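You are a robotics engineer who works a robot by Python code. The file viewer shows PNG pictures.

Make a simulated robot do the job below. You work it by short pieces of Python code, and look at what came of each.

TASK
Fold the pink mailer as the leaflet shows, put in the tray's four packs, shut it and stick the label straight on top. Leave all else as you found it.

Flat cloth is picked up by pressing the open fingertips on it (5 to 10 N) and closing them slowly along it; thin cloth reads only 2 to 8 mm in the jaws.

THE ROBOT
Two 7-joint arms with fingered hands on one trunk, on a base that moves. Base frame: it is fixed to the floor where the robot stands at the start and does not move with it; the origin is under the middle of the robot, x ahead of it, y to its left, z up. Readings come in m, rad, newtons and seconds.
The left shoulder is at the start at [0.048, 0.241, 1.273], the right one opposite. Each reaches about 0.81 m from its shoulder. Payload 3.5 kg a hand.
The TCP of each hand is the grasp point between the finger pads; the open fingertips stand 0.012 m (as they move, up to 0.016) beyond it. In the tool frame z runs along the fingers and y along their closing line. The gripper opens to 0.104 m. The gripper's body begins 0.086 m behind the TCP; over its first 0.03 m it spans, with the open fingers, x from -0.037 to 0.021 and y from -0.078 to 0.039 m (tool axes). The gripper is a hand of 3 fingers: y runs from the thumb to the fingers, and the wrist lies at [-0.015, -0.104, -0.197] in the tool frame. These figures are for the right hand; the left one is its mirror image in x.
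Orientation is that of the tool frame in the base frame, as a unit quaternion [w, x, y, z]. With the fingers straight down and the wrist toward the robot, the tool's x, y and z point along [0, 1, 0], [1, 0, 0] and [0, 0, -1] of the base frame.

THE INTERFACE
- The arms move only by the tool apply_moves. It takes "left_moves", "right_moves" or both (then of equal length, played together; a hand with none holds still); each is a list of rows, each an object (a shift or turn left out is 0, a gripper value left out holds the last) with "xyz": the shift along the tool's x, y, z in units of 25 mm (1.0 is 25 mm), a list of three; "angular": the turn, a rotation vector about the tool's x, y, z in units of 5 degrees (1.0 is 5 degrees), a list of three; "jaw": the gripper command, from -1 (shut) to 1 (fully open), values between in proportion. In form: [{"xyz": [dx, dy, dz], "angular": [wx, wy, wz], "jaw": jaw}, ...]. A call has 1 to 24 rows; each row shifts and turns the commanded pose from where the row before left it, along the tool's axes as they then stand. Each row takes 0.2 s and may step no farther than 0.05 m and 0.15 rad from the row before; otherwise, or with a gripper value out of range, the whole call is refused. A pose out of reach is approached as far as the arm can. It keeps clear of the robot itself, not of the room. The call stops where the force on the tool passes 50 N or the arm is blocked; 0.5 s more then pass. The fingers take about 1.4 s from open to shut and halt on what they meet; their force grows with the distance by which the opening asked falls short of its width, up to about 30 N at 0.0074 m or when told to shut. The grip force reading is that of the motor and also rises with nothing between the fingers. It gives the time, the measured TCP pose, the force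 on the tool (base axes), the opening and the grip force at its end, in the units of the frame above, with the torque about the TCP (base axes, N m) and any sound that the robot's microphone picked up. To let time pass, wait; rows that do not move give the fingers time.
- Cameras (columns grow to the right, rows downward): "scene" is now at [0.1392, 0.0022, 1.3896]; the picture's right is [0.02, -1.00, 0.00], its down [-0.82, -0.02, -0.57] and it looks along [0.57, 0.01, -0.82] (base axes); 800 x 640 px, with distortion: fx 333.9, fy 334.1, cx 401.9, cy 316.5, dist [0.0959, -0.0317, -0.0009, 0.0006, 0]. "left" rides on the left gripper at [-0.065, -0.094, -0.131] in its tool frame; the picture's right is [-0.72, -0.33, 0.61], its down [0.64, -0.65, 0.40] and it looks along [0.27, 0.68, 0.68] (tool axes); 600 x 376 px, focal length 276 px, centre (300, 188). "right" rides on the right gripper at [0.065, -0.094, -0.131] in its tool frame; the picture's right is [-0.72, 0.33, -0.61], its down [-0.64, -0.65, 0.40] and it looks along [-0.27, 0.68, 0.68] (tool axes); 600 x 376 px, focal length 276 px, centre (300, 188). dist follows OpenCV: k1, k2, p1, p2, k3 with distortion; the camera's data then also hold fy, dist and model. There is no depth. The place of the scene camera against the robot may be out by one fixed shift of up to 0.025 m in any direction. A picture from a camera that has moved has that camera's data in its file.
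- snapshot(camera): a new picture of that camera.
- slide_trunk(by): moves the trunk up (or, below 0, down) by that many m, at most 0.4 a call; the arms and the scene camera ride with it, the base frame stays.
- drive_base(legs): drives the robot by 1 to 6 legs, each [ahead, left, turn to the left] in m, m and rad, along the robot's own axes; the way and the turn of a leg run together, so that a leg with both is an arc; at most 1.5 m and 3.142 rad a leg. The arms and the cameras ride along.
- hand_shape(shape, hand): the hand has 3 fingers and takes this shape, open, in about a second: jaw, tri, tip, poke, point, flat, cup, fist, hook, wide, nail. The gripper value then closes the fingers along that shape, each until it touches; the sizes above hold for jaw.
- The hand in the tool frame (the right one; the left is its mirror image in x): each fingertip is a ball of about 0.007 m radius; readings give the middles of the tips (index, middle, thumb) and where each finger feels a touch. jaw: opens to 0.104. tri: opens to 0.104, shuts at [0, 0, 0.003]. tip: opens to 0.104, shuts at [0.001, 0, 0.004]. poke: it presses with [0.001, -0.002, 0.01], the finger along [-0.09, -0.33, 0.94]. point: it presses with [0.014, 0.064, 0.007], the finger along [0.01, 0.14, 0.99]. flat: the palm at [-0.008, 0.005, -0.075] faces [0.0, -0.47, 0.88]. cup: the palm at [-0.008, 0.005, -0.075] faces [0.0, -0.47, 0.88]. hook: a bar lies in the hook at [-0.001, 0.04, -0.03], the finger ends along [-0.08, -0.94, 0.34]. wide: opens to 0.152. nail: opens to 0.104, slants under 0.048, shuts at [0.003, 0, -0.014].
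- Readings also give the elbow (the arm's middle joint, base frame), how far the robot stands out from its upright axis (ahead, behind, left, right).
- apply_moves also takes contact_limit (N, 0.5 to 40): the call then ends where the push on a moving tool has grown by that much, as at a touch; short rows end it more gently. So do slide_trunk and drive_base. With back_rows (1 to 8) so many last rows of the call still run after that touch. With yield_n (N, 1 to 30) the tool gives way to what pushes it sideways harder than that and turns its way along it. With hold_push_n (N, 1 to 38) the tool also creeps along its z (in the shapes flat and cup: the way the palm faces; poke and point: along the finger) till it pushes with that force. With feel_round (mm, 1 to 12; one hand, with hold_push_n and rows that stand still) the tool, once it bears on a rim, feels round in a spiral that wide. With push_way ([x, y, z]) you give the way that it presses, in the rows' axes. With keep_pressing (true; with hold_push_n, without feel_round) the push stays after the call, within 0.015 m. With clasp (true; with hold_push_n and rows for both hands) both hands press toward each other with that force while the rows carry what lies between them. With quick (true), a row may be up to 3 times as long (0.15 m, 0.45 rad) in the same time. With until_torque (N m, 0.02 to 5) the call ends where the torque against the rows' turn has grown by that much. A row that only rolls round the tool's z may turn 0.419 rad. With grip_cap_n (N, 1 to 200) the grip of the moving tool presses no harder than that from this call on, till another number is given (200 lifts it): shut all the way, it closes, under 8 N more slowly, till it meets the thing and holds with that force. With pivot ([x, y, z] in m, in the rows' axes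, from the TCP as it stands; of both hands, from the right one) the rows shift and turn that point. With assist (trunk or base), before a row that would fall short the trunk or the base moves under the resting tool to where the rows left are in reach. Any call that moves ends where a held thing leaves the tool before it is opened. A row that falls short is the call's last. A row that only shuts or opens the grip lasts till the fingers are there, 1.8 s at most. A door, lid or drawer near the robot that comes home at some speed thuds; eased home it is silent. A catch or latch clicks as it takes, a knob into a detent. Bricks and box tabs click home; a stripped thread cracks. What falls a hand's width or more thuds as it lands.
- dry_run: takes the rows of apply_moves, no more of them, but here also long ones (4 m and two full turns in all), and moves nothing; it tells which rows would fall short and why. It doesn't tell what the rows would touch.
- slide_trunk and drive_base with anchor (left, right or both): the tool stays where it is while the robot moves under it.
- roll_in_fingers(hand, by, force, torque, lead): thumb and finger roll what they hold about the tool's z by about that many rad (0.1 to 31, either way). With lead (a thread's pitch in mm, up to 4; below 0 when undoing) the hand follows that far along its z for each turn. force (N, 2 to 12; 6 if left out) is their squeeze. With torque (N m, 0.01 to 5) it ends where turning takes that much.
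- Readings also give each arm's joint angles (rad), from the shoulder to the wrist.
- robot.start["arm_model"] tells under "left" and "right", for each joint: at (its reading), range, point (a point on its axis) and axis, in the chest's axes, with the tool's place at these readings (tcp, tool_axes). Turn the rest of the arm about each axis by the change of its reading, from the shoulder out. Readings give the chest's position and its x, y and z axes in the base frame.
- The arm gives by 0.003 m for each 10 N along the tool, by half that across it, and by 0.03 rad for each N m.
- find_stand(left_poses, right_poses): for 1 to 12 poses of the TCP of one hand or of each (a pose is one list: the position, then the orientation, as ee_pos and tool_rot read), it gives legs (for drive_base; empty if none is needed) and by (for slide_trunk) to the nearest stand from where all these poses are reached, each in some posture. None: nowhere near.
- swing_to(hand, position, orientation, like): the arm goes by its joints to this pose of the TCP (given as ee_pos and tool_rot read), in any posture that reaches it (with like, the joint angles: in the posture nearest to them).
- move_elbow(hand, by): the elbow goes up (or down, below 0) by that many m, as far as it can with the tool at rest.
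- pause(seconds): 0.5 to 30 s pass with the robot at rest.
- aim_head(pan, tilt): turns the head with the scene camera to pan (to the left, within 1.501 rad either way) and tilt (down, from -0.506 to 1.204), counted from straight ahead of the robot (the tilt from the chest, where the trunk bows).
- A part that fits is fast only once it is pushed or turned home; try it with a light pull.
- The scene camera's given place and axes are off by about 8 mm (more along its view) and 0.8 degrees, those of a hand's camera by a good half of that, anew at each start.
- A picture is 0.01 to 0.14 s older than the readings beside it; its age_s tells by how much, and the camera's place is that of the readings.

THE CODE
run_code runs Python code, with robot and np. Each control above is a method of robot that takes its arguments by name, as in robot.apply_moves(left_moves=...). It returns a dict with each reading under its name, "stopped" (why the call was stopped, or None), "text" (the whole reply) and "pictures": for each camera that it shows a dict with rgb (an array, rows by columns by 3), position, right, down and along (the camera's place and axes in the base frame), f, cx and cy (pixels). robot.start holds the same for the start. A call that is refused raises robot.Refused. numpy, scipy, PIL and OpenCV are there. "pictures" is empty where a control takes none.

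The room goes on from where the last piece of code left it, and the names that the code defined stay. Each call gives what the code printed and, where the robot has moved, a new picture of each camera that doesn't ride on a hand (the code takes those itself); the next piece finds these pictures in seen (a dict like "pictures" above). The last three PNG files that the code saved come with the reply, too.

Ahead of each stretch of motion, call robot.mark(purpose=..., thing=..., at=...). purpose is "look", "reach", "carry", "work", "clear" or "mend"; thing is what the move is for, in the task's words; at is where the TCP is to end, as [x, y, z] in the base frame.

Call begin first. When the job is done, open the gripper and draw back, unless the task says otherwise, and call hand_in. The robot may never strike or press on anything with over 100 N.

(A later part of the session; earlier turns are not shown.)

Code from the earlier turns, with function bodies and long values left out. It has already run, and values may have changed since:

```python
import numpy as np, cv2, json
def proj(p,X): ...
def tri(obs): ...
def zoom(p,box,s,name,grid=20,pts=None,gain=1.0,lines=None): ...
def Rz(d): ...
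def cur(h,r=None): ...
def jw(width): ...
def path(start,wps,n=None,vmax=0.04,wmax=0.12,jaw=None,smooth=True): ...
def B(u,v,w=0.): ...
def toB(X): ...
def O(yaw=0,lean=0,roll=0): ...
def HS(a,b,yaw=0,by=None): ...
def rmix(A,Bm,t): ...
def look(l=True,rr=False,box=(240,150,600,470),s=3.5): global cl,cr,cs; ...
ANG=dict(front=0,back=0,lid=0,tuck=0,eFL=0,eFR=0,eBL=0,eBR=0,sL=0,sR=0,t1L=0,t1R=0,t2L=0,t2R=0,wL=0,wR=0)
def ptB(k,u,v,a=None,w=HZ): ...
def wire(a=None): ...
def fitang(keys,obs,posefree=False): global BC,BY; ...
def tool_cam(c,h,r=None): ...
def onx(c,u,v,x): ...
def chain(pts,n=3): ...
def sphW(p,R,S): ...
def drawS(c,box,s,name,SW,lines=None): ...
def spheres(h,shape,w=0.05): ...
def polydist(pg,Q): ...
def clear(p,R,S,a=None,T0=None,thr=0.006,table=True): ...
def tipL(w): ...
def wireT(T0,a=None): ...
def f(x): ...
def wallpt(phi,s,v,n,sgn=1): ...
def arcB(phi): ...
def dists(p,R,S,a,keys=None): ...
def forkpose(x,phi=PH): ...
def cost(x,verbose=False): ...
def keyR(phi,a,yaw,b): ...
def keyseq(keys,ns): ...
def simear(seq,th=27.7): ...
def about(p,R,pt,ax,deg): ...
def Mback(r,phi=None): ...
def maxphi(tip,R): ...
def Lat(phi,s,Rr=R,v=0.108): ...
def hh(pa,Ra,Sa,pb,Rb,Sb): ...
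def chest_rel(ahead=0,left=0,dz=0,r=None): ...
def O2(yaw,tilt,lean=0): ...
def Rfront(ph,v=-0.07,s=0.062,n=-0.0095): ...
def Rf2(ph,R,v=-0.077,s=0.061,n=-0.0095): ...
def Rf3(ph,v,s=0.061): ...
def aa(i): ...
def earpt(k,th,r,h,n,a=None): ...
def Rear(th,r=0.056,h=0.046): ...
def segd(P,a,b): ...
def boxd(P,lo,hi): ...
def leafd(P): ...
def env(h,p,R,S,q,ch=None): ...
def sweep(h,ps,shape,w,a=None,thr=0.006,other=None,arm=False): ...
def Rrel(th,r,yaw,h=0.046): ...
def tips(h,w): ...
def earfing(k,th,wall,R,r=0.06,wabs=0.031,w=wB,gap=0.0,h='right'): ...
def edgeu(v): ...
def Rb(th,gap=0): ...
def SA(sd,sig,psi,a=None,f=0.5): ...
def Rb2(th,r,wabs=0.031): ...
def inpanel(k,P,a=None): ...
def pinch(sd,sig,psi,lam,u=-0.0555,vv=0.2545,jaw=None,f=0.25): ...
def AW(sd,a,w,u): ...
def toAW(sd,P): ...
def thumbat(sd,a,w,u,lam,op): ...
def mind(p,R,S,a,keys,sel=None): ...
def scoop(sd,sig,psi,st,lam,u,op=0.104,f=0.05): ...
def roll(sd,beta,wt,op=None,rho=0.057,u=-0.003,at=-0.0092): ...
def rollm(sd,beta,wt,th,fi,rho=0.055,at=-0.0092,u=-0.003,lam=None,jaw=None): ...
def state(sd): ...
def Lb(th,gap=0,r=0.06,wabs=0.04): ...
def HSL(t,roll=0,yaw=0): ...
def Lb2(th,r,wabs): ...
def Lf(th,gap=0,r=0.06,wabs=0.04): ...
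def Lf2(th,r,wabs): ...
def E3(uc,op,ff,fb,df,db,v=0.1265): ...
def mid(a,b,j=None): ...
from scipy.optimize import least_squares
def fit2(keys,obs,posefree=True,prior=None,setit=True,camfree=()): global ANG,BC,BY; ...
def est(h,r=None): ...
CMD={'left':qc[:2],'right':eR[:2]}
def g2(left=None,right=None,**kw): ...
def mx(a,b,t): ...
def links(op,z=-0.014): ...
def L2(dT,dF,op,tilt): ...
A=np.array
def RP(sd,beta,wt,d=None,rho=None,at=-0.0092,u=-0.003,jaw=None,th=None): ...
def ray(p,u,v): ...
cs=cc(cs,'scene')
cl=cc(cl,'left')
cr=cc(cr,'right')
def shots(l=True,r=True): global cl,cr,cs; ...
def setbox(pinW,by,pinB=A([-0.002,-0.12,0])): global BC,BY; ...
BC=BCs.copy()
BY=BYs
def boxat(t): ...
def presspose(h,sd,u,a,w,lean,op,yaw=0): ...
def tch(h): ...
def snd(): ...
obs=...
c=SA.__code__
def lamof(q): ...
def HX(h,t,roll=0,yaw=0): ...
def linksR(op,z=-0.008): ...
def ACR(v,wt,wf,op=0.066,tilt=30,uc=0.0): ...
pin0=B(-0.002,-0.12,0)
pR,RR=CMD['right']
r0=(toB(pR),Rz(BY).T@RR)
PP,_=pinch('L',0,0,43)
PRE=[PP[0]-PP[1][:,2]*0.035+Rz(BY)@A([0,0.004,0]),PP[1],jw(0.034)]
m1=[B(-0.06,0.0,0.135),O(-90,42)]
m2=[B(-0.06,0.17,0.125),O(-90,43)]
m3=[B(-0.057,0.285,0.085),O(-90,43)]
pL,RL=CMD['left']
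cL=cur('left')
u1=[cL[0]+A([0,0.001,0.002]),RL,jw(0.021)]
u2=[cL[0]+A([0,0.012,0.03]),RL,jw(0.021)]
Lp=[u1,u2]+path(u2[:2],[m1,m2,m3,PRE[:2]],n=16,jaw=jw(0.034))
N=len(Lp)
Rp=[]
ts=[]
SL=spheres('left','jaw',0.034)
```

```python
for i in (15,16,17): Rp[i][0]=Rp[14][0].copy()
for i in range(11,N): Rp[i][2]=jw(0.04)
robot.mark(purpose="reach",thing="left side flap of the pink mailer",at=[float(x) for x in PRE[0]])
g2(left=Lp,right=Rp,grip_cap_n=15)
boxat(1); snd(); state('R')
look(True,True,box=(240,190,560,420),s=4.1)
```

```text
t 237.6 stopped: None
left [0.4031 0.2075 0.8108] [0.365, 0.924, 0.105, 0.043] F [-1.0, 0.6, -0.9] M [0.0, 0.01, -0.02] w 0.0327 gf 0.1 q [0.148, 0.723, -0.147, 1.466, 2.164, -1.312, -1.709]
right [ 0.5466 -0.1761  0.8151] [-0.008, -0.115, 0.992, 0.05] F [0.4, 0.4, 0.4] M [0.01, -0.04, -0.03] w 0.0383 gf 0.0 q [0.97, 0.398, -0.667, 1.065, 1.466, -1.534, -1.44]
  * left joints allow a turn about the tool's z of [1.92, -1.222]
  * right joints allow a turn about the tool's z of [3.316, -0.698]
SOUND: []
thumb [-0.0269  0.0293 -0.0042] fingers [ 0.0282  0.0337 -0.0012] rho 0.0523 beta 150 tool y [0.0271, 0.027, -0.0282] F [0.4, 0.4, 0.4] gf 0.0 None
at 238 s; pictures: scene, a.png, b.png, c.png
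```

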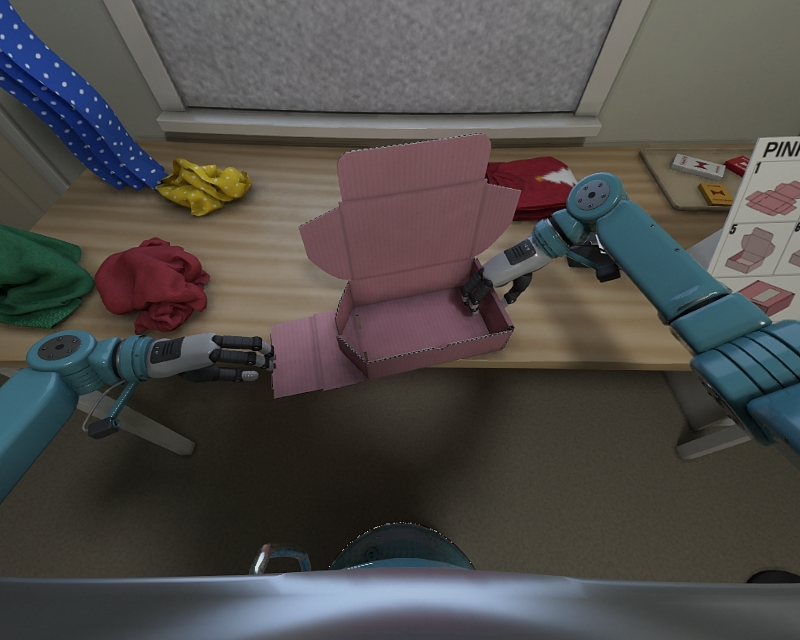

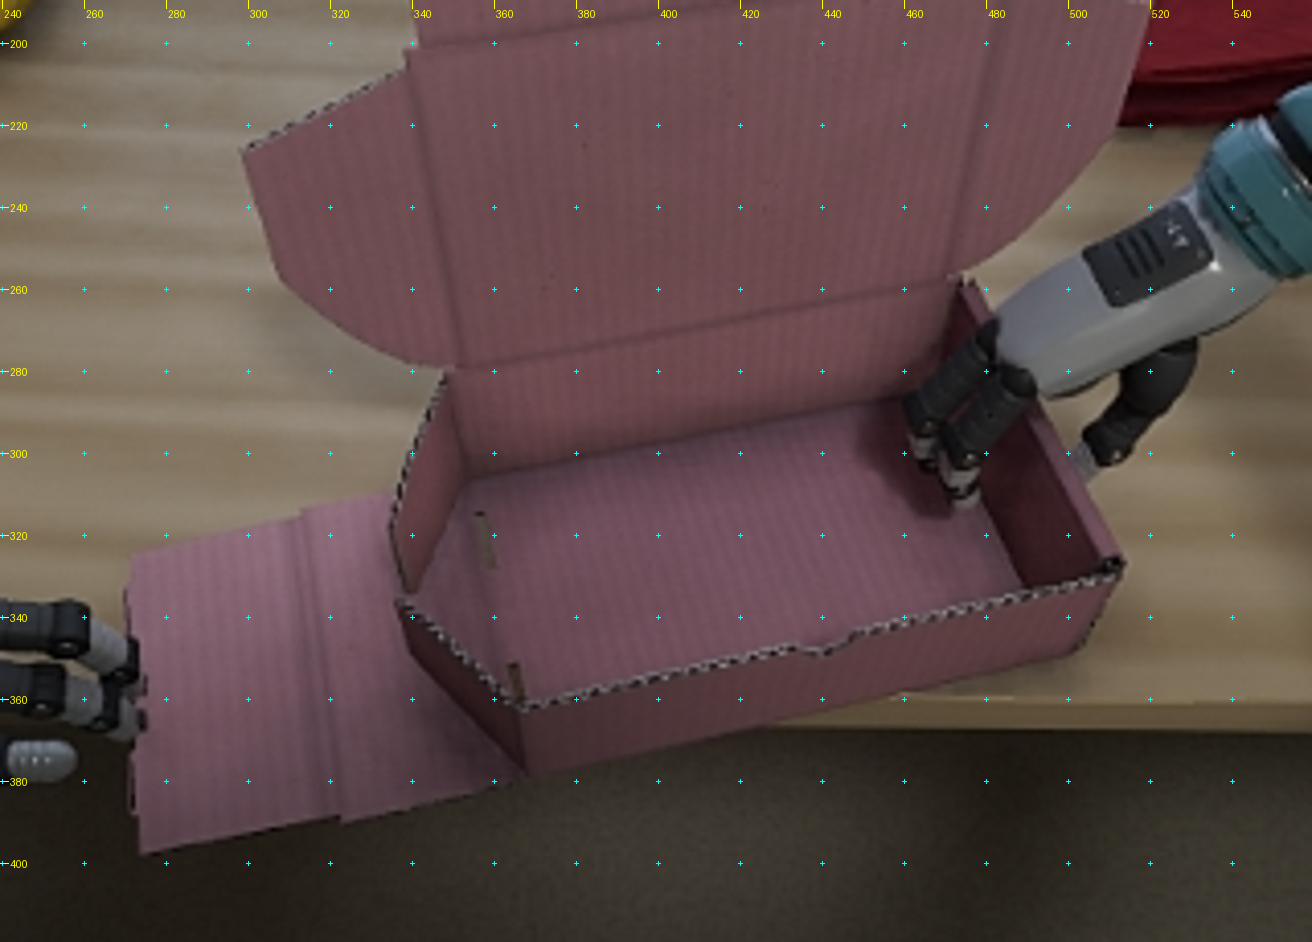

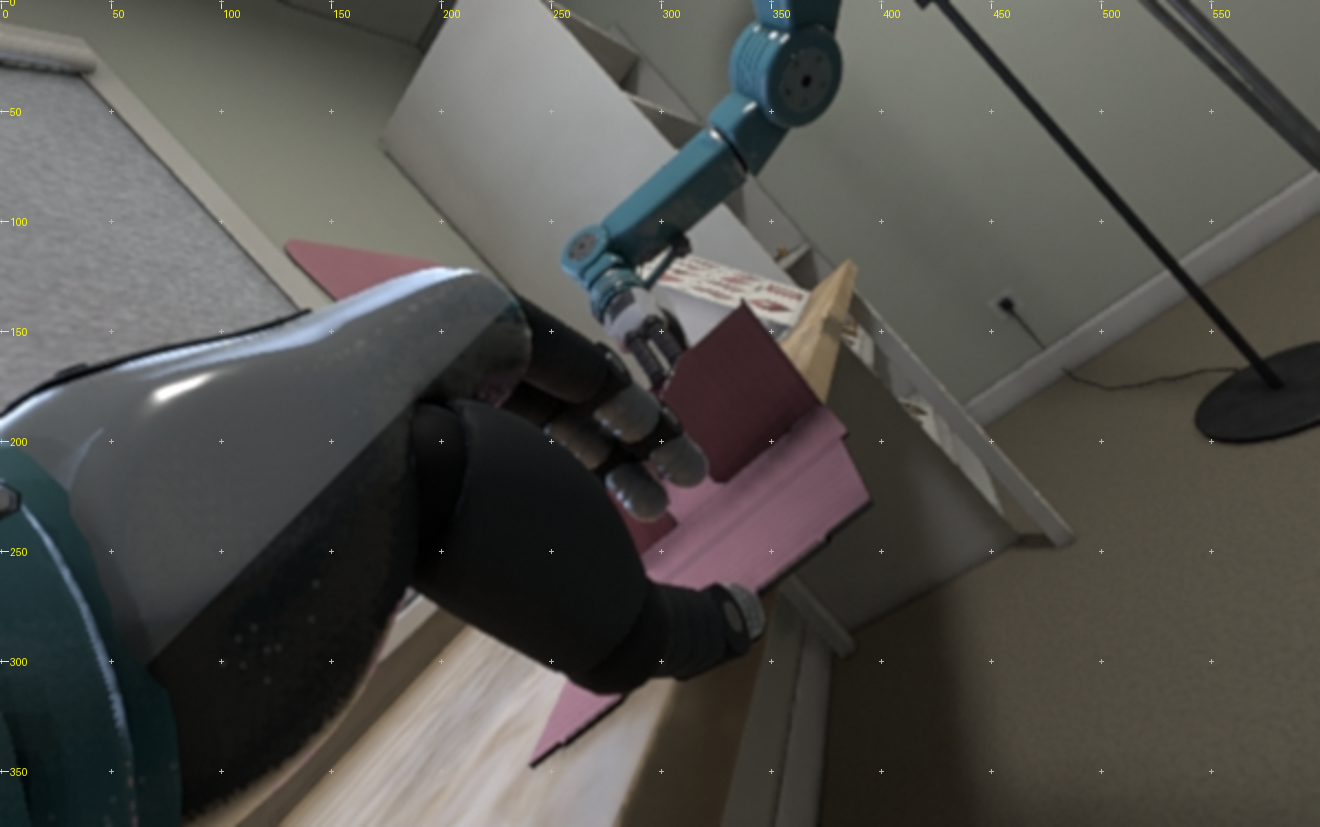

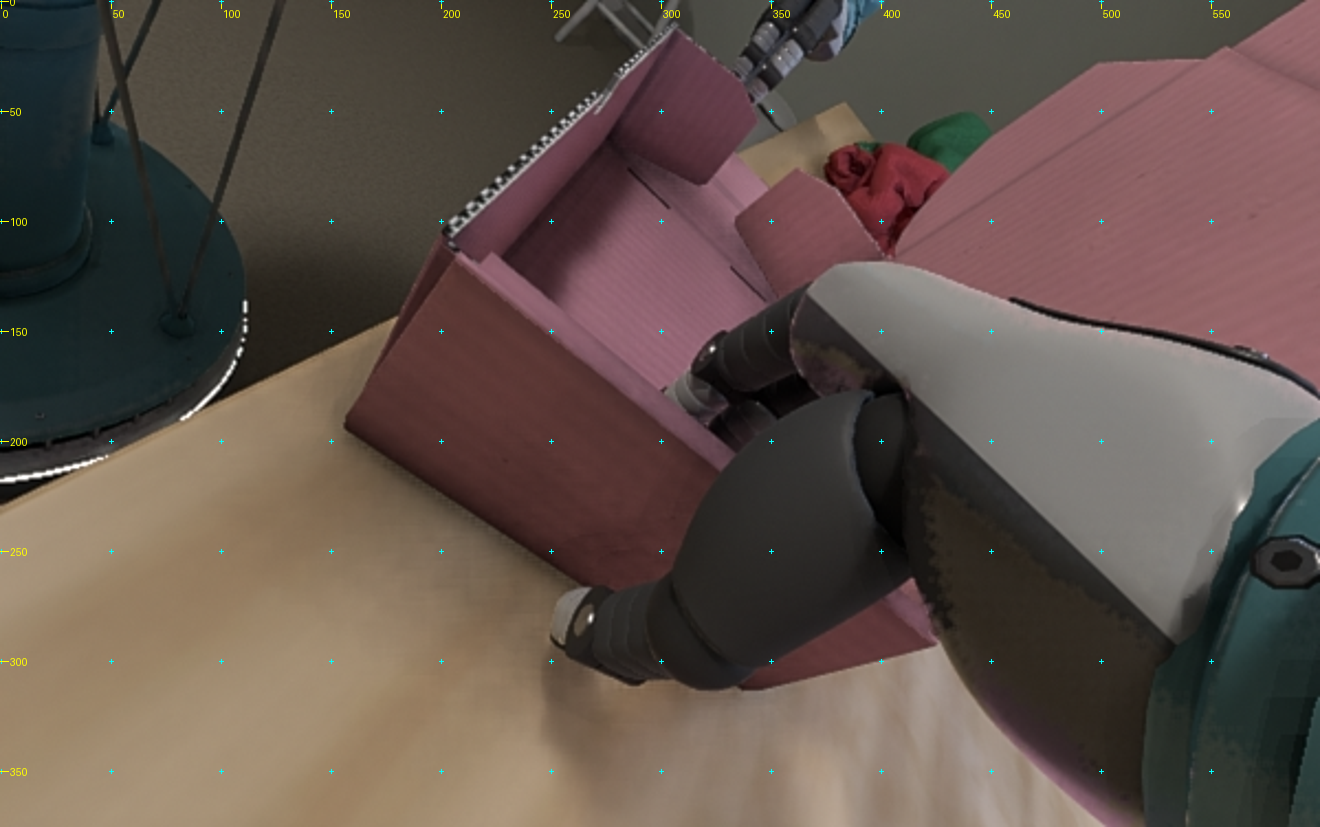

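```python
obs=[(cs,'front',-0.1525,0.1193,367,362),(cs,'front',-0.1525,-0.1193,512.5,329.5),(cs,'floor',-0.08,-0.123,502,348),(cs,'floor',-0.08,0.121,368,378.5),
(cs,'t2L',0.0737,0.273,271.3,324.7),(cs,'t2L',-0.0737,0.273,273.3,397.5),(cs,'back',0.1505,-0.1193,474.5,257),(cs,'back',0.1505,0.1193,348.5,279.5),(cs,'sL',-0.08,0.1955,322.7,390),(cs,'sL',0.08,0.1955,313,313.5),
(cs,'eFL',-0.134,0.194,336.5,336.5),(cs,'eFL',-0.082,0.194,339.5,348),(cs,'eBL',0.134,0.194,335,319),(cs,'eBL',0.082,0.194,339,334),
(cr,'floor',-0.08,-0.123,156.5,194),(cr,'front',-0.1525,-0.1193,203,105),(cr,'sR',-0.08,-0.1955,209,116),(cr,'floor',0.08,-0.123,338,313),(cr,'eFL',-0.082,0.194,319,84),(cr,'eBL',0.082,0.194,334,98),(cr,'front',-0.1525,0.1193,305.5,11),
(cl,'t2L',-0.0737,0.273,395.5,228),(cl,'t2L',0.0737,0.273,241.5,348),(cl,'sL',-0.08,0.1955,384,197),(cl,'front',-0.1525,0.1193,337,136),(cl,'eFL',-0.082,0.194,327,219),(cl,'eBL',0.082,0.194,307,238)]
fit2(['front','back','eFL','eBL'],obs)
print([round(float(edgeu(v)),4) for v in (-0.12,0,0.12,0.25)])
for k,sg in (('eFL',-1),('eBL',1)):
    print(k,[ptB(k,sg*u,v,None,0.0015).round(4) for u,v in ((0.1485,0.1193),(0.145,0.17),(0.134,0.194),(0.082,0.194))])
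print(tri([(cs,273.3,397.5),(cl,395.5,228)]),B(-0.0737,0.273,0.0015))
```

```text
{'front': np.float64(85.0), 'back': np.float64(86.3), 'eFL': np.float64(59.0), 'eBL': np.float64(61.4)} [ 0.514  -0.0565  0.78  ] 16.61 res [-1.1 -0.2 -0.   0.4 -0.6  1.1 -0.4  0.8 -0.  -0.9  0.5  0.2 -0.9 -0.2 -0.3  0.2  0.4 -0.3  0.5 -0.4 -1.2 -1.  -0.1  0.8 -1.  -1.6 -0.3  1.2 -0.3
 -1.4 -1.   0.8 -1.8  3.9 -1.1 -1.4  0.1 -0.1 -1.2  1.9  1.9 -1.5  1.  -0.8 -2.4  1.1  0.2 -1.1 -2.  -3.7 -1.2  2.   0.1 -0.5]
[-0.1012, -0.0708, -0.0404, -0.0075]
eFL [array([-0.085 ,  0.1197,  0.0715]), array([-0.0414,  0.1459,  0.0718]), array([-0.02  ,  0.1582,  0.0626]), array([-0.0155,  0.1582,  0.0108])]
eBL [array([0.0835, 0.1197, 0.0716]), array([0.0388, 0.144 , 0.071 ]), array([0.0171, 0.1556, 0.0614]), array([0.0137, 0.1556, 0.0095])]
(array([0.3658, 0.1849, 0.7817]), [0.0001, 0.0001]) [0.3654 0.184  0.7815]
at 238 s; pictures: none, as the robot has not moved
```

```python
OPR=0.066
E0=ACR(0.150,0.100,0.099,OPR); E1=ACR(0.147,0.079,0.0785,OPR); E2=ACR(0.125,0.0765,0.0765,OPR); E3_=ACR(0.105,0.0745,0.0745,OPR)
pR,RR=CMD['right']
up1=[pR+A([0,0,0.03]),RR,jw(0.045)]; up2=[pR+A([-0.004,0.004,0.066]),rmix(RR,E0[1],0.04),jw(0.05)]
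mR=[B(-0.012,0.02,0.135),rmix(RR,E0[1],0.7)]
trav=path(up2[:2],[mR,[E0[0]+A([0,0,0.012]),E0[1]]],n=15,jaw=jw(OPR))
Rp=[up1,up2]+trav+[mx(E0,E1,0.3)]
Rp[-1][2]=jw(OPR)
sweep('right',Rp,'jaw',OPR,ANG,0.012,arm=True)
for q,e in ((E1,60),(E2,84),(E3_,108)): sweep('right',[q],'jaw',OPR,dict(ANG,eFL=e,eBL=e),0.006,arm=True)
PP,_=pinch('L',0,0,43); PP=[PP[0],PP[1],jw(0.034)]
PRE=[PP[0]-PP[1][:,2]*0.02+Rz(BY)@A([0,0.006,0]),PP[1],jw(0.034)]
c0=[CMD['left'][0],CMD['left'][1],jw(0.034)]
Lp=[c0]*10+[mx(c0,PRE,t) for t in (0.15,0.45,0.8,1)]+[mx(PRE,PP,t) for t in (0.3,0.6,0.85,1)]
sweep('left',Lp[10:],'jaw',0.034,ANG,0.012)
g2(left=Lp,right=Rp,dry=True)
```

```text
0 [-0.001 -0.124  0.062]   |  q4 1.13 q6 -1.57
1 [-0.004 -0.119  0.098]   |  q4 1.21 q6 -1.61
2 [-0.004 -0.112  0.1  ]   |  q4 1.22 q6 -1.59
3 [-0.005 -0.097  0.104]   |  q4 1.24 q6 -1.56
4 [-0.006 -0.083  0.107] t1R:t0_[12]  |  q4 1.27 q6 -1.52
5 [-0.007 -0.068  0.111]   |  q4 1.31 q6 -1.48
6 [-0.008 -0.054  0.115]   |  q4 1.35 q6 -1.44
7 [-0.008 -0.04   0.119]   |  q4 1.40 q6 -1.38
8 [-0.009 -0.025  0.123]   |  q4 1.45 q6 -1.33
9 [-0.01  -0.011  0.127]   |  q4 1.50 q6 -1.27
10 [-0.011  0.004  0.131]   |  q4 1.56 q6 -1.21
11 [-0.012  0.018  0.135]   |  q4 1.62 q6 -1.15
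12 [-0.01   0.048  0.13 ]   |  q4 1.66 q6 -1.08
13 [-0.008  0.08   0.125]   |  q4 1.69 q6 -1.00
14 [-0.005  0.112  0.12 ]   |  q4 1.70 q6 -0.94
15 [-0.003  0.144  0.115]   |  q4 1.70 q6 -0.90
16 [-0.002  0.16   0.112]   |  q4 1.69 q6 -0.87
17 [-0.002  0.159  0.094]   |  q4 1.65 q6 -0.83
0 [-0.002  0.157  0.08 ] eFL:t1_[-1] eBL:m2_[0]  |  q4 1.61 q6 -1.08
0 [-0.002  0.135  0.077] eFL:t1_[-4] eBL:m2_[-3]  |  q4 1.62 q6 -1.09
0 [-0.002  0.115  0.075] eFL:t1_[-7] eBL:m2+[-4]  |  q4 1.62 q6 -1.09
0 [-0.033  0.284  0.028]   
1 [-0.041  0.281  0.025]   
2 [-0.05   0.278  0.021]   
3 [-0.055  0.277  0.019]   
4 [-0.055  0.271  0.014] t2L:t0_[8]  
5 [-0.055  0.265  0.01 ] t2L:t0_[5]  
6 [-0.055  0.26   0.006] t2L:t0_[6]  
7 [-0.056  0.257  0.004] t2L:t1_[6]  
every row is in reach
left fingertips at the last pose, as now bent (base frame): [[0.387, 0.151, 0.797], [0.403, 0.156, 0.797], [0.382, 0.188, 0.764]]
right fingertips at the last pose, as now bent (base frame): [[0.489, 0.11, 0.882], [0.493, 0.103, 0.867], [0.44, 0.088, 0.871]]
at 238 s; pictures: scene
```

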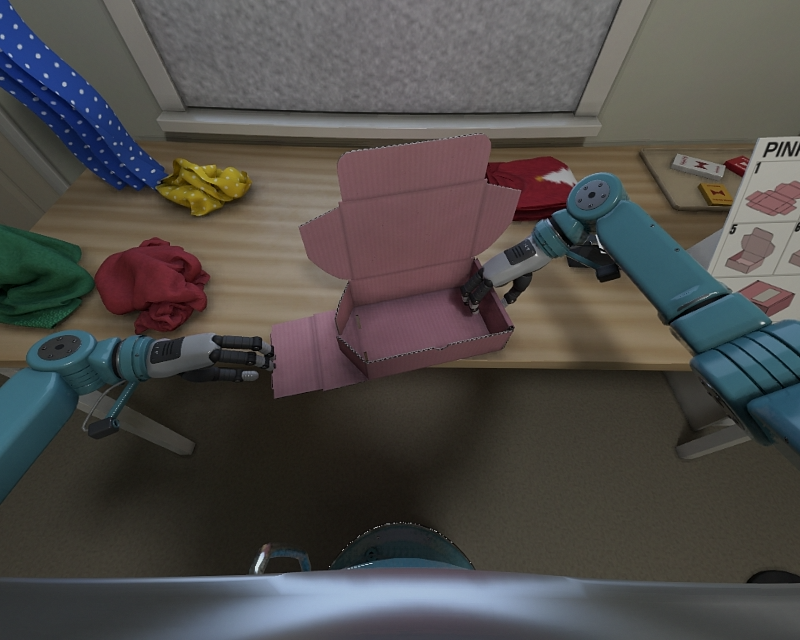

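```python
Rp2=Rp+[mx(E0,E1,0.8),mx(E1,E2,0.15),mx(E1,E2,0.6),mx(E2,E3_,0.1),mx(E2,E3_,0.6),E3_]
Lp2=[c0]*17+[mx(c0,PRE,t) for t in (0.1,0.3,0.55,0.8,0.95,1,1)]
robot.mark(purpose="work",thing="left ears of the pink mailer",at=[float(x) for x in E3_[0]])
g2(left=Lp2,right=Rp2)
tch('right')
look(True,True,box=(240,190,560,420),s=4.1)
```

```text
t 242.8 stopped: None
left [0.3806 0.1923 0.7987] [0.362, 0.921, 0.134, 0.053] F [0.2, 0.0, -0.2] M [0.01, -0.01, 0.04] w 0.0327 gf 0.0 q [0.003, 0.705, -0.105, 1.588, 2.145, -1.201, -1.716]
right [0.4797 0.0525 0.8578] [-0.379, 0.471, 0.729, 0.323] F [-0.8, 1.2, 2.5] M [-0.04, 0.01, 0.02] w 0.0641 gf 0.0 q [0.562, 0.312, -0.792, 1.627, 1.157, -0.593, 0.452]
  * right_touch [None, [-0.0163, 0.049, -0.0053], [-0.0059, -0.0476, -0.0101]]
  * left joints allow a turn about the tool's z of [2.094, -1.745]
  * right joints allow a turn about the tool's z of [2.793, 0.0]
right touch [None, [0.049, 0.1049, 0.0721], [-0.0481, 0.0994, 0.0724]] tips [[0.0366, 0.1231, 0.0856], [0.0388, 0.1141, 0.0719], [-0.0425, 0.1131, 0.0727]] [[0.006, 0.0395, 0.0036], [-0.0105, 0.0395, 0.0028], [0.0005, -0.0411, 0.0016]]
at 243 s; pictures: scene, a.png, b.png, c.png
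```

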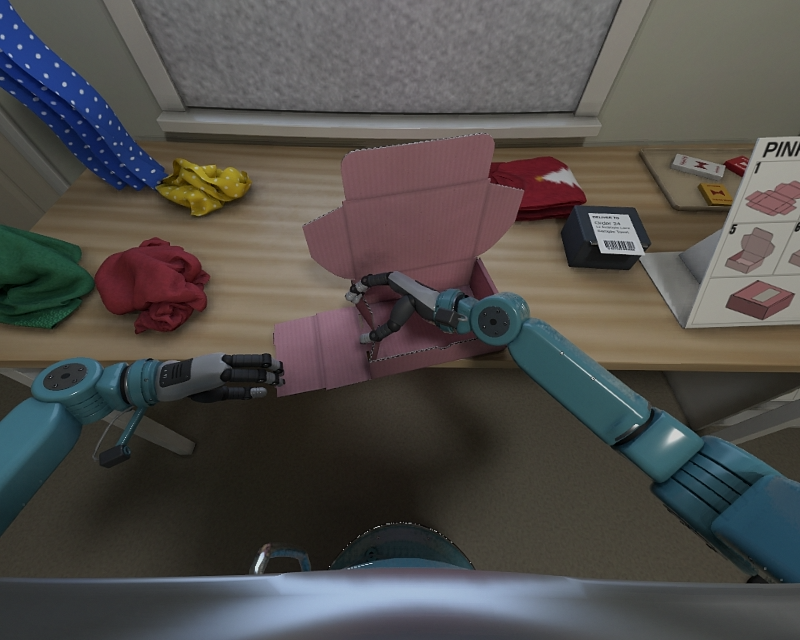

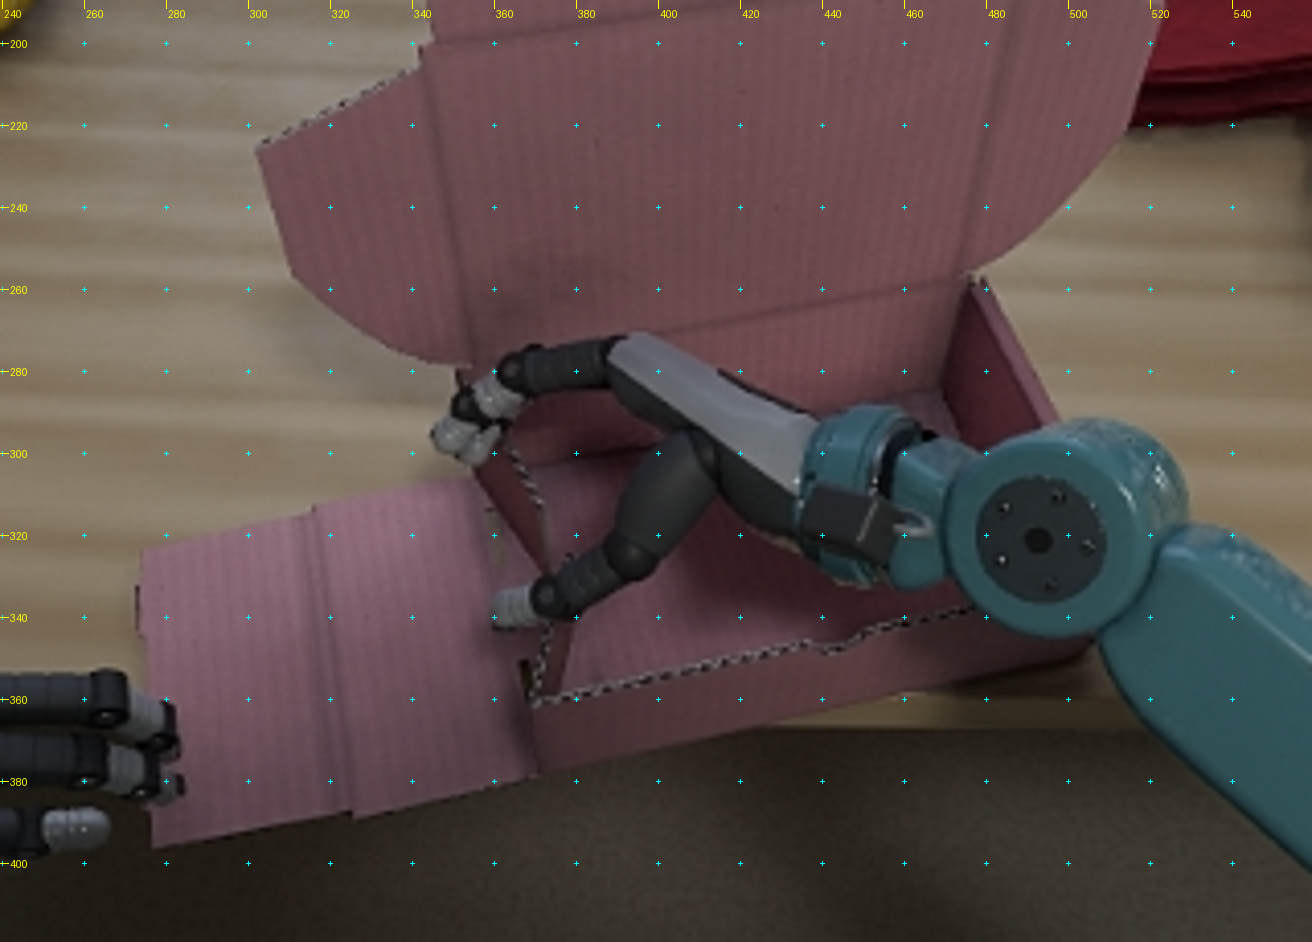

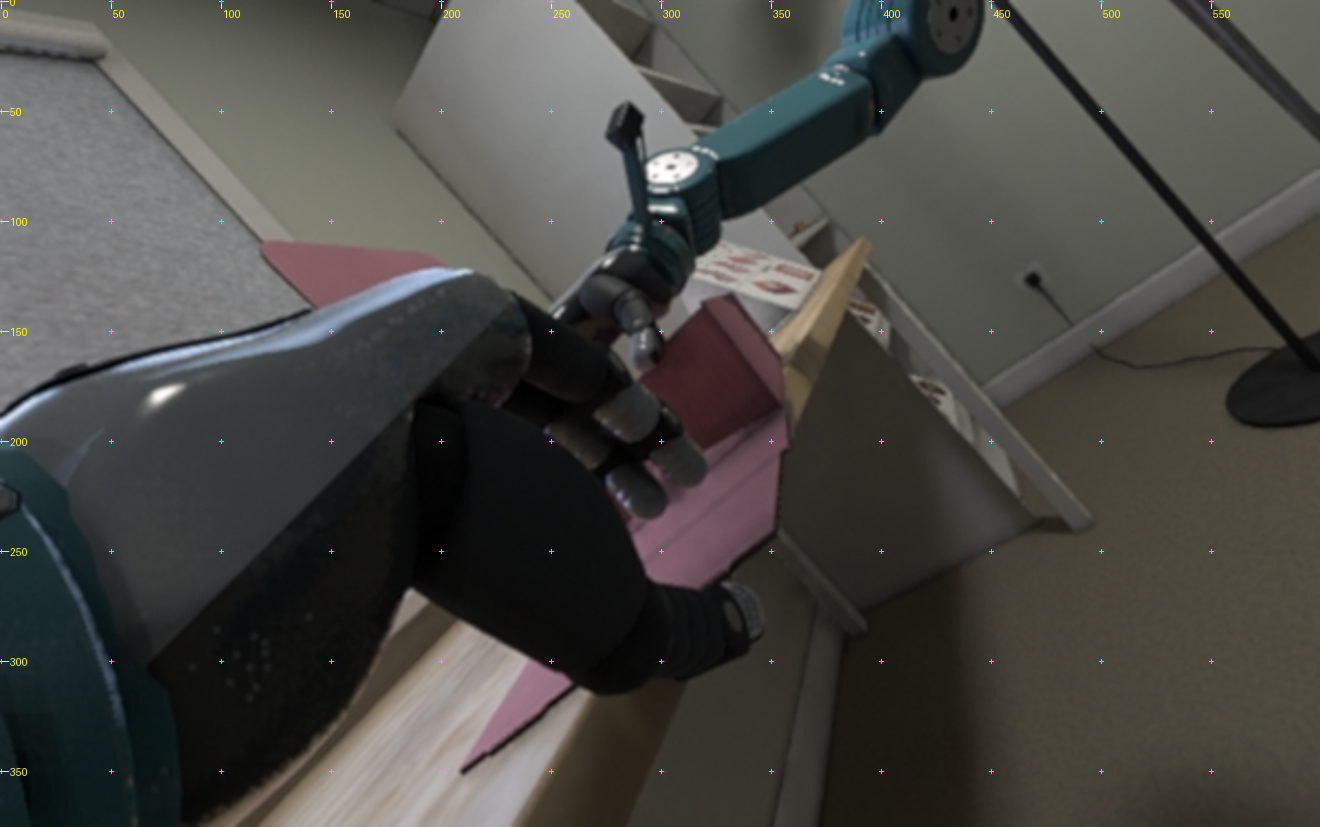

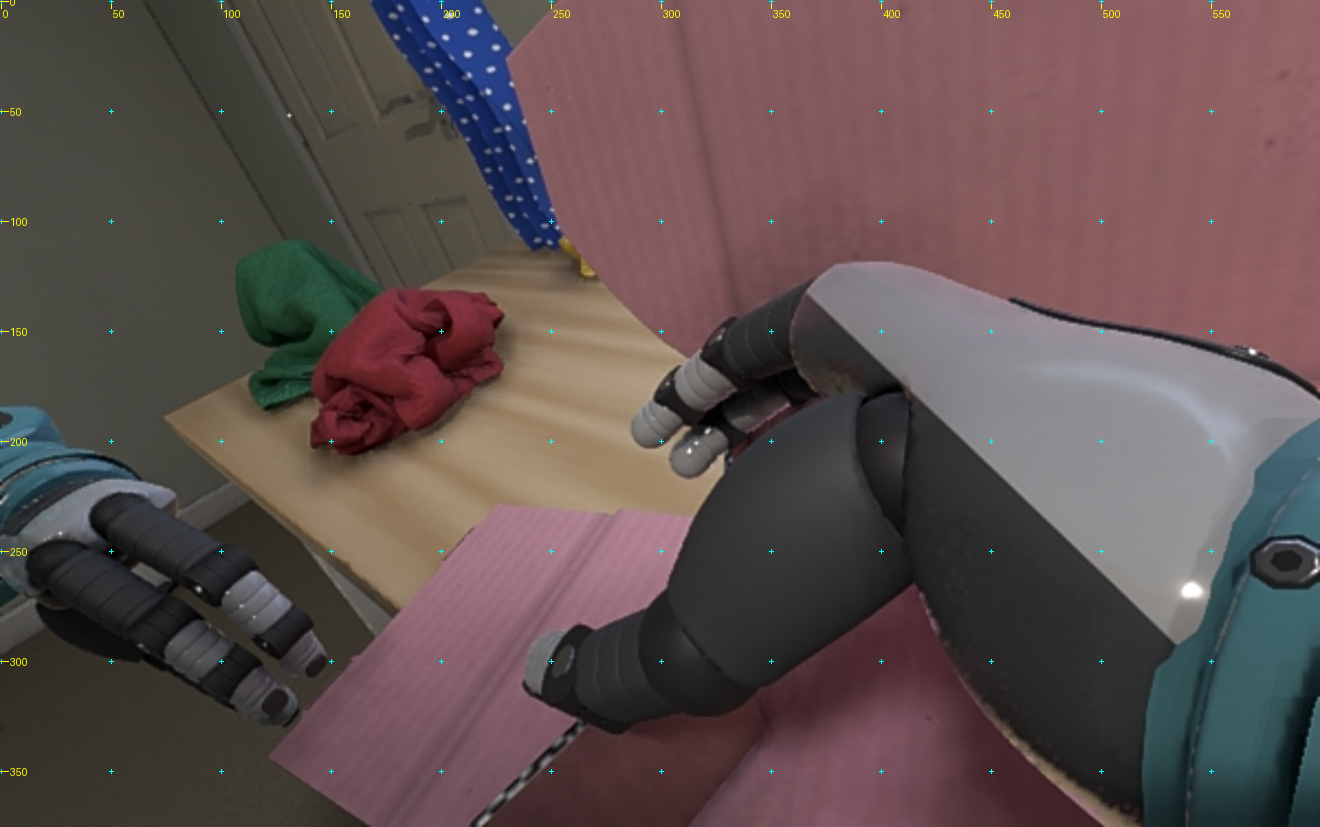

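```python
obs=[(cs,'front',-0.1525,0.1193,370,361.5),(cs,'floor',-0.08,0.121,371,378.5),
(cs,'t2L',0.0737,0.273,274,323.7),(cs,'t2L',-0.0737,0.273,276.5,396.5),(cs,'back',0.1505,-0.1193,478,257),(cs,'back',0.1505,0.1193,351.5,279),(cs,'sL',-0.08,0.1955,325.7,389),(cs,'sL',0.08,0.1955,316,312.7),
(cr,'t2L',-0.0737,0.273,122.5,344),(cr,'t2L',0.0737,0.273,226,229),
(cl,'t2L',0.0737,0.273,210,351),(cl,'t2L',-0.0737,0.273,353,242),(cl,'front',-0.1525,0.1193,318,137)]
fit2(['front','back'],obs)
ANG.update(eFL=110,eBL=105)
seq=[(0,0,43),(0,10,43),(0,22,42),(0,35,40),(0,48,36),(0,61,31),(0,74,25),(0,87,19),(0,100,13),(0,112,8),(7,108,6),(15,103,5),(23,97,4),(31,91,3),(39,85,2),(46,79,2),(54,72,1),(62,65,1),(70,58,1),(77,52,1),(83,47,1)]
PS=[];AS=[]
SLp=spheres('left','jaw',0.006); SR=spheres('right','jaw',OPR)
pR,RR=cur('right')[:2]
for s_,p_,l_ in seq:
    q,a=pinch('L',s_,p_,l_); a=dict(a,eFL=110,eBL=105); PS.append([q[0],q[1],-1]); AS.append(a)
    print(s_,p_,l_,np.round(toAW('L',q[0]),3),clear(q[0],q[1],SLp,a,thr=0.006),hh(q[0],q[1],SLp,pR,RR,SR),'| R:',clear(pR,RR,SR,a,thr=0.012))
g2(left=[mx([CMD['left'][0],CMD['left'][1],0],PS[0],0.5)]+PS,dry=True)
```

```text
{'front': np.float64(85.6), 'back': np.float64(86.4)} [ 0.5139 -0.0616  0.78  ] 16.3 res [-1.4 -0.3 -0.8  0.7  0.2 -0.4  0.2  0.5 -1.4  0.2 -0.3  0.6  0.   0.3  0.3  0.1  1.   1.3  1.5  1.3 -2.2 -0.6 -1.  -1.4 -2.1 -3.2]
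0 0 43 [-0.134  0.004 -0.056] t2L:t1_[-4] m6-t0 119 | R: eFL:t1_[-1] eBL:m2_[-2]
0 10 43 [-0.133  0.013 -0.056] t2L:t1_[-1] m5-t0 117 | R: eFL:t1_[-1] eBL:m2_[-2]
0 22 42 [-0.13   0.024 -0.056] t2L:t0_[1] m4-t0 112 | R: eFL:t1_[-1] eBL:m2_[-2]
0 35 40 [-0.125  0.035 -0.056] t2L:t0_[2] m3-t0 104 | R: eFL:t1_[-1] eBL:m2_[-2]
0 48 36 [-0.117  0.045 -0.056] t2L:t0_[2] m3-t0 94 | R: eFL:t1_[-1] eBL:m2_[-2]
0 61 31 [-0.107  0.052 -0.056] t2L:t0_[3] m4-t0 82 | R: eFL:t1_[-1] eBL:m2_[-2]
0 74 25 [-0.095  0.057 -0.056] t2L:t0_[2] m4-t0 68 | R: eFL:t1_[-1] eBL:m2_[-2]
0 87 19 [-0.083  0.06  -0.056] t2L:t0_[2] m4-t0 54 | R: eFL:t1_[-1] eBL:m2_[-2]
0 100 13 [-0.071  0.06  -0.056] t2L:t0_[2] m5-t0 38 | R: eFL:t1_[-1] eBL:m2_[-2]
0 112 8 [-0.06   0.057 -0.056] t2L:t0_[1] m5-t0 23 | R: eFL:t1_[-1] eBL:m2_[-2]
7 108 6 [-0.057  0.066 -0.056] t2L:t0_[1] m4-t0 23 | R: eFL:t1_[-1] eBL:m2_[-2]
15 103 5 [-0.052  0.075 -0.056] t2L:t0_[1] m3-t0 23 | R: eFL:t1_[-1] eBL:m2_[-2]
23 97 4 [-0.046  0.084 -0.056] t2L:t0_[1] m3-t0 24 | R: eFL:t1_[-1] eBL:m2_[-2]
31 91 3 [-0.039  0.093 -0.056] t2L:t0_[1] m1-t0 24 | R: eFL:t1_[-1] eBL:m2_[-2]
39 85 2 [-0.031  0.101 -0.056] t2L:t0_[1] m0-t0 23 | R: eFL:t1_[-1] eBL:m2_[-2]
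46 79 2 [-0.024  0.107 -0.056] t2L:t0_[1] m0-t0 23 | R: eFL:t1_[-1] eBL:m2_[-2]
54 72 1 [-0.015  0.113 -0.056] t2L:t0_[1] m0-t2 23 | R: eFL:t1_[-1] eBL:m2_[-2]
62 65 1 [-0.005  0.118 -0.056] t2L:t0_[0] m0-t3 21 | R: eFL:t1_[-1] eBL:m2_[-2] t2L:i0+[10]
70 58 1 [ 0.006  0.122 -0.056] t2L:t0_[0] m0-t4 18 | R: eFL:t1_[-1] eBL:m2_[-2] t2L:i0+[5]
77 52 1 [ 0.016  0.124 -0.056] t2L:t0_[0] m0-t5 14 | R: eFL:t1_[-1] eBL:m2_[-2] sL:i0+[11] t1L:i0+[6] t2L:i0+[-1]
83 47 1 [ 0.025  0.125 -0.056] t2L:i2+[-0] m0-t5 10 | R: eFL:t1_[-1] eBL:m2_[-2] sL:m0+[5] t1L:i0+[-1] t2L:i0+[-6]
every row is in reach
left fingertips at the last pose, as now bent (base frame): [[0.433, -0.009, 0.9], [0.45, -0.004, 0.9], [0.425, 0.04, 0.901]]
at 243 s; pictures: scene
```

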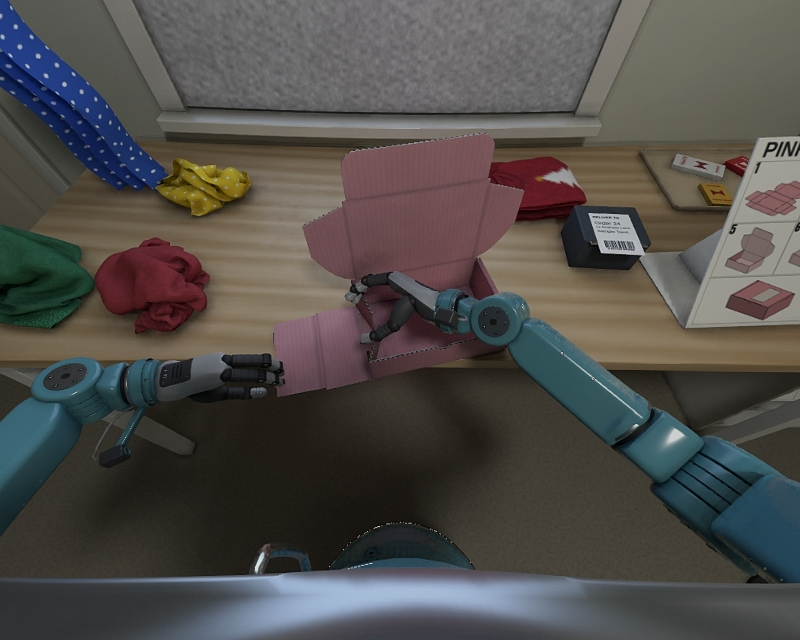

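```python
PP=[PS[0][0],PS[0][1],jw(0.034)]
c0=[CMD['left'][0],CMD['left'][1],jw(0.034)]
pre=[PP[0]-PP[1][:,2]*0.008+Rz(BY)@A([0,0.003,0]),PP[1],jw(0.034)]
Rr=[CMD['right'][0]+A([0,0,-0.004]),CMD['right'][1],jw(OPR)]
robot.mark(purpose="reach",thing="left inner wall of the pink mailer",at=[float(x) for x in PP[0]])
g2(left=[mx(c0,pre,0.5),pre,PP,PP,PS[0],PS[0],PS[0]],right=[mx([CMD['right'][0],CMD['right'][1],jw(OPR)],Rr,0.5),Rr],grip_cap_n=15)
tch('left'); tch('right')
look(True,True,box=(240,190,560,420),s=4.1)
```

```text
t 245.5 stopped: None
left [0.3874 0.1689 0.7867] [0.366, 0.919, 0.134, 0.055] F [-0.6, 0.5, 4.8] M [-0.24, -0.07, 0.07] w 0.0125 gf 12.0 q [0.04, 0.648, -0.152, 1.562, 2.103, -1.173, -1.724]
right [0.4814 0.0522 0.857 ] [-0.377, 0.469, 0.729, 0.326] F [-0.6, -0.5, 4.8] M [-0.03, -0.12, 0.04] w 0.0634 gf 0.2 q [0.559, 0.312, -0.794, 1.618, 1.171, -0.581, 0.429]
  * left_mean force [-0.33, 0.32, 1.57]
  * left_touch [[-0.0073, 0.0079, 0.0086], [0.0124, 0.0098, 0.0112], [0.0015, -0.0157, -0.0094]]
  * right_mean force [-0.03, 0.82, 4.93]
  * right_touch [None, [-0.015, 0.0475, -0.0056], [-0.0054, -0.0454, -0.014]]
  * left joints allow a turn about the tool's z of [2.094, -1.047]
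  * right joints allow a turn about the tool's z of [2.793, 0.0]
left touch [[-0.064, 0.245, 0.0059], [-0.0443, 0.242, 0.0053], [-0.0554, 0.2746, 0.0027]] tips [[-0.0632, 0.2476, 0.0103], [-0.0455, 0.2456, 0.0121], [-0.0583, 0.2647, -0.0056]] [[-0.0065, 0.009, 0.0036], [0.0112, 0.0118, 0.0038], [-0.0015, -0.0143, 0.0034]]
right touch [None, [0.0499, 0.1094, 0.0728], [-0.0434, 0.1002, 0.0739]] tips [[0.0382, 0.1275, 0.085], [0.0405, 0.1193, 0.0707], [-0.0376, 0.1191, 0.0719]] [[0.0061, 0.0388, 0.0039], [-0.0105, 0.0387, 0.004], [0.0014, -0.0385, 0.0033]]
at 246 s; pictures: scene, a.png, b.png, c.png
```

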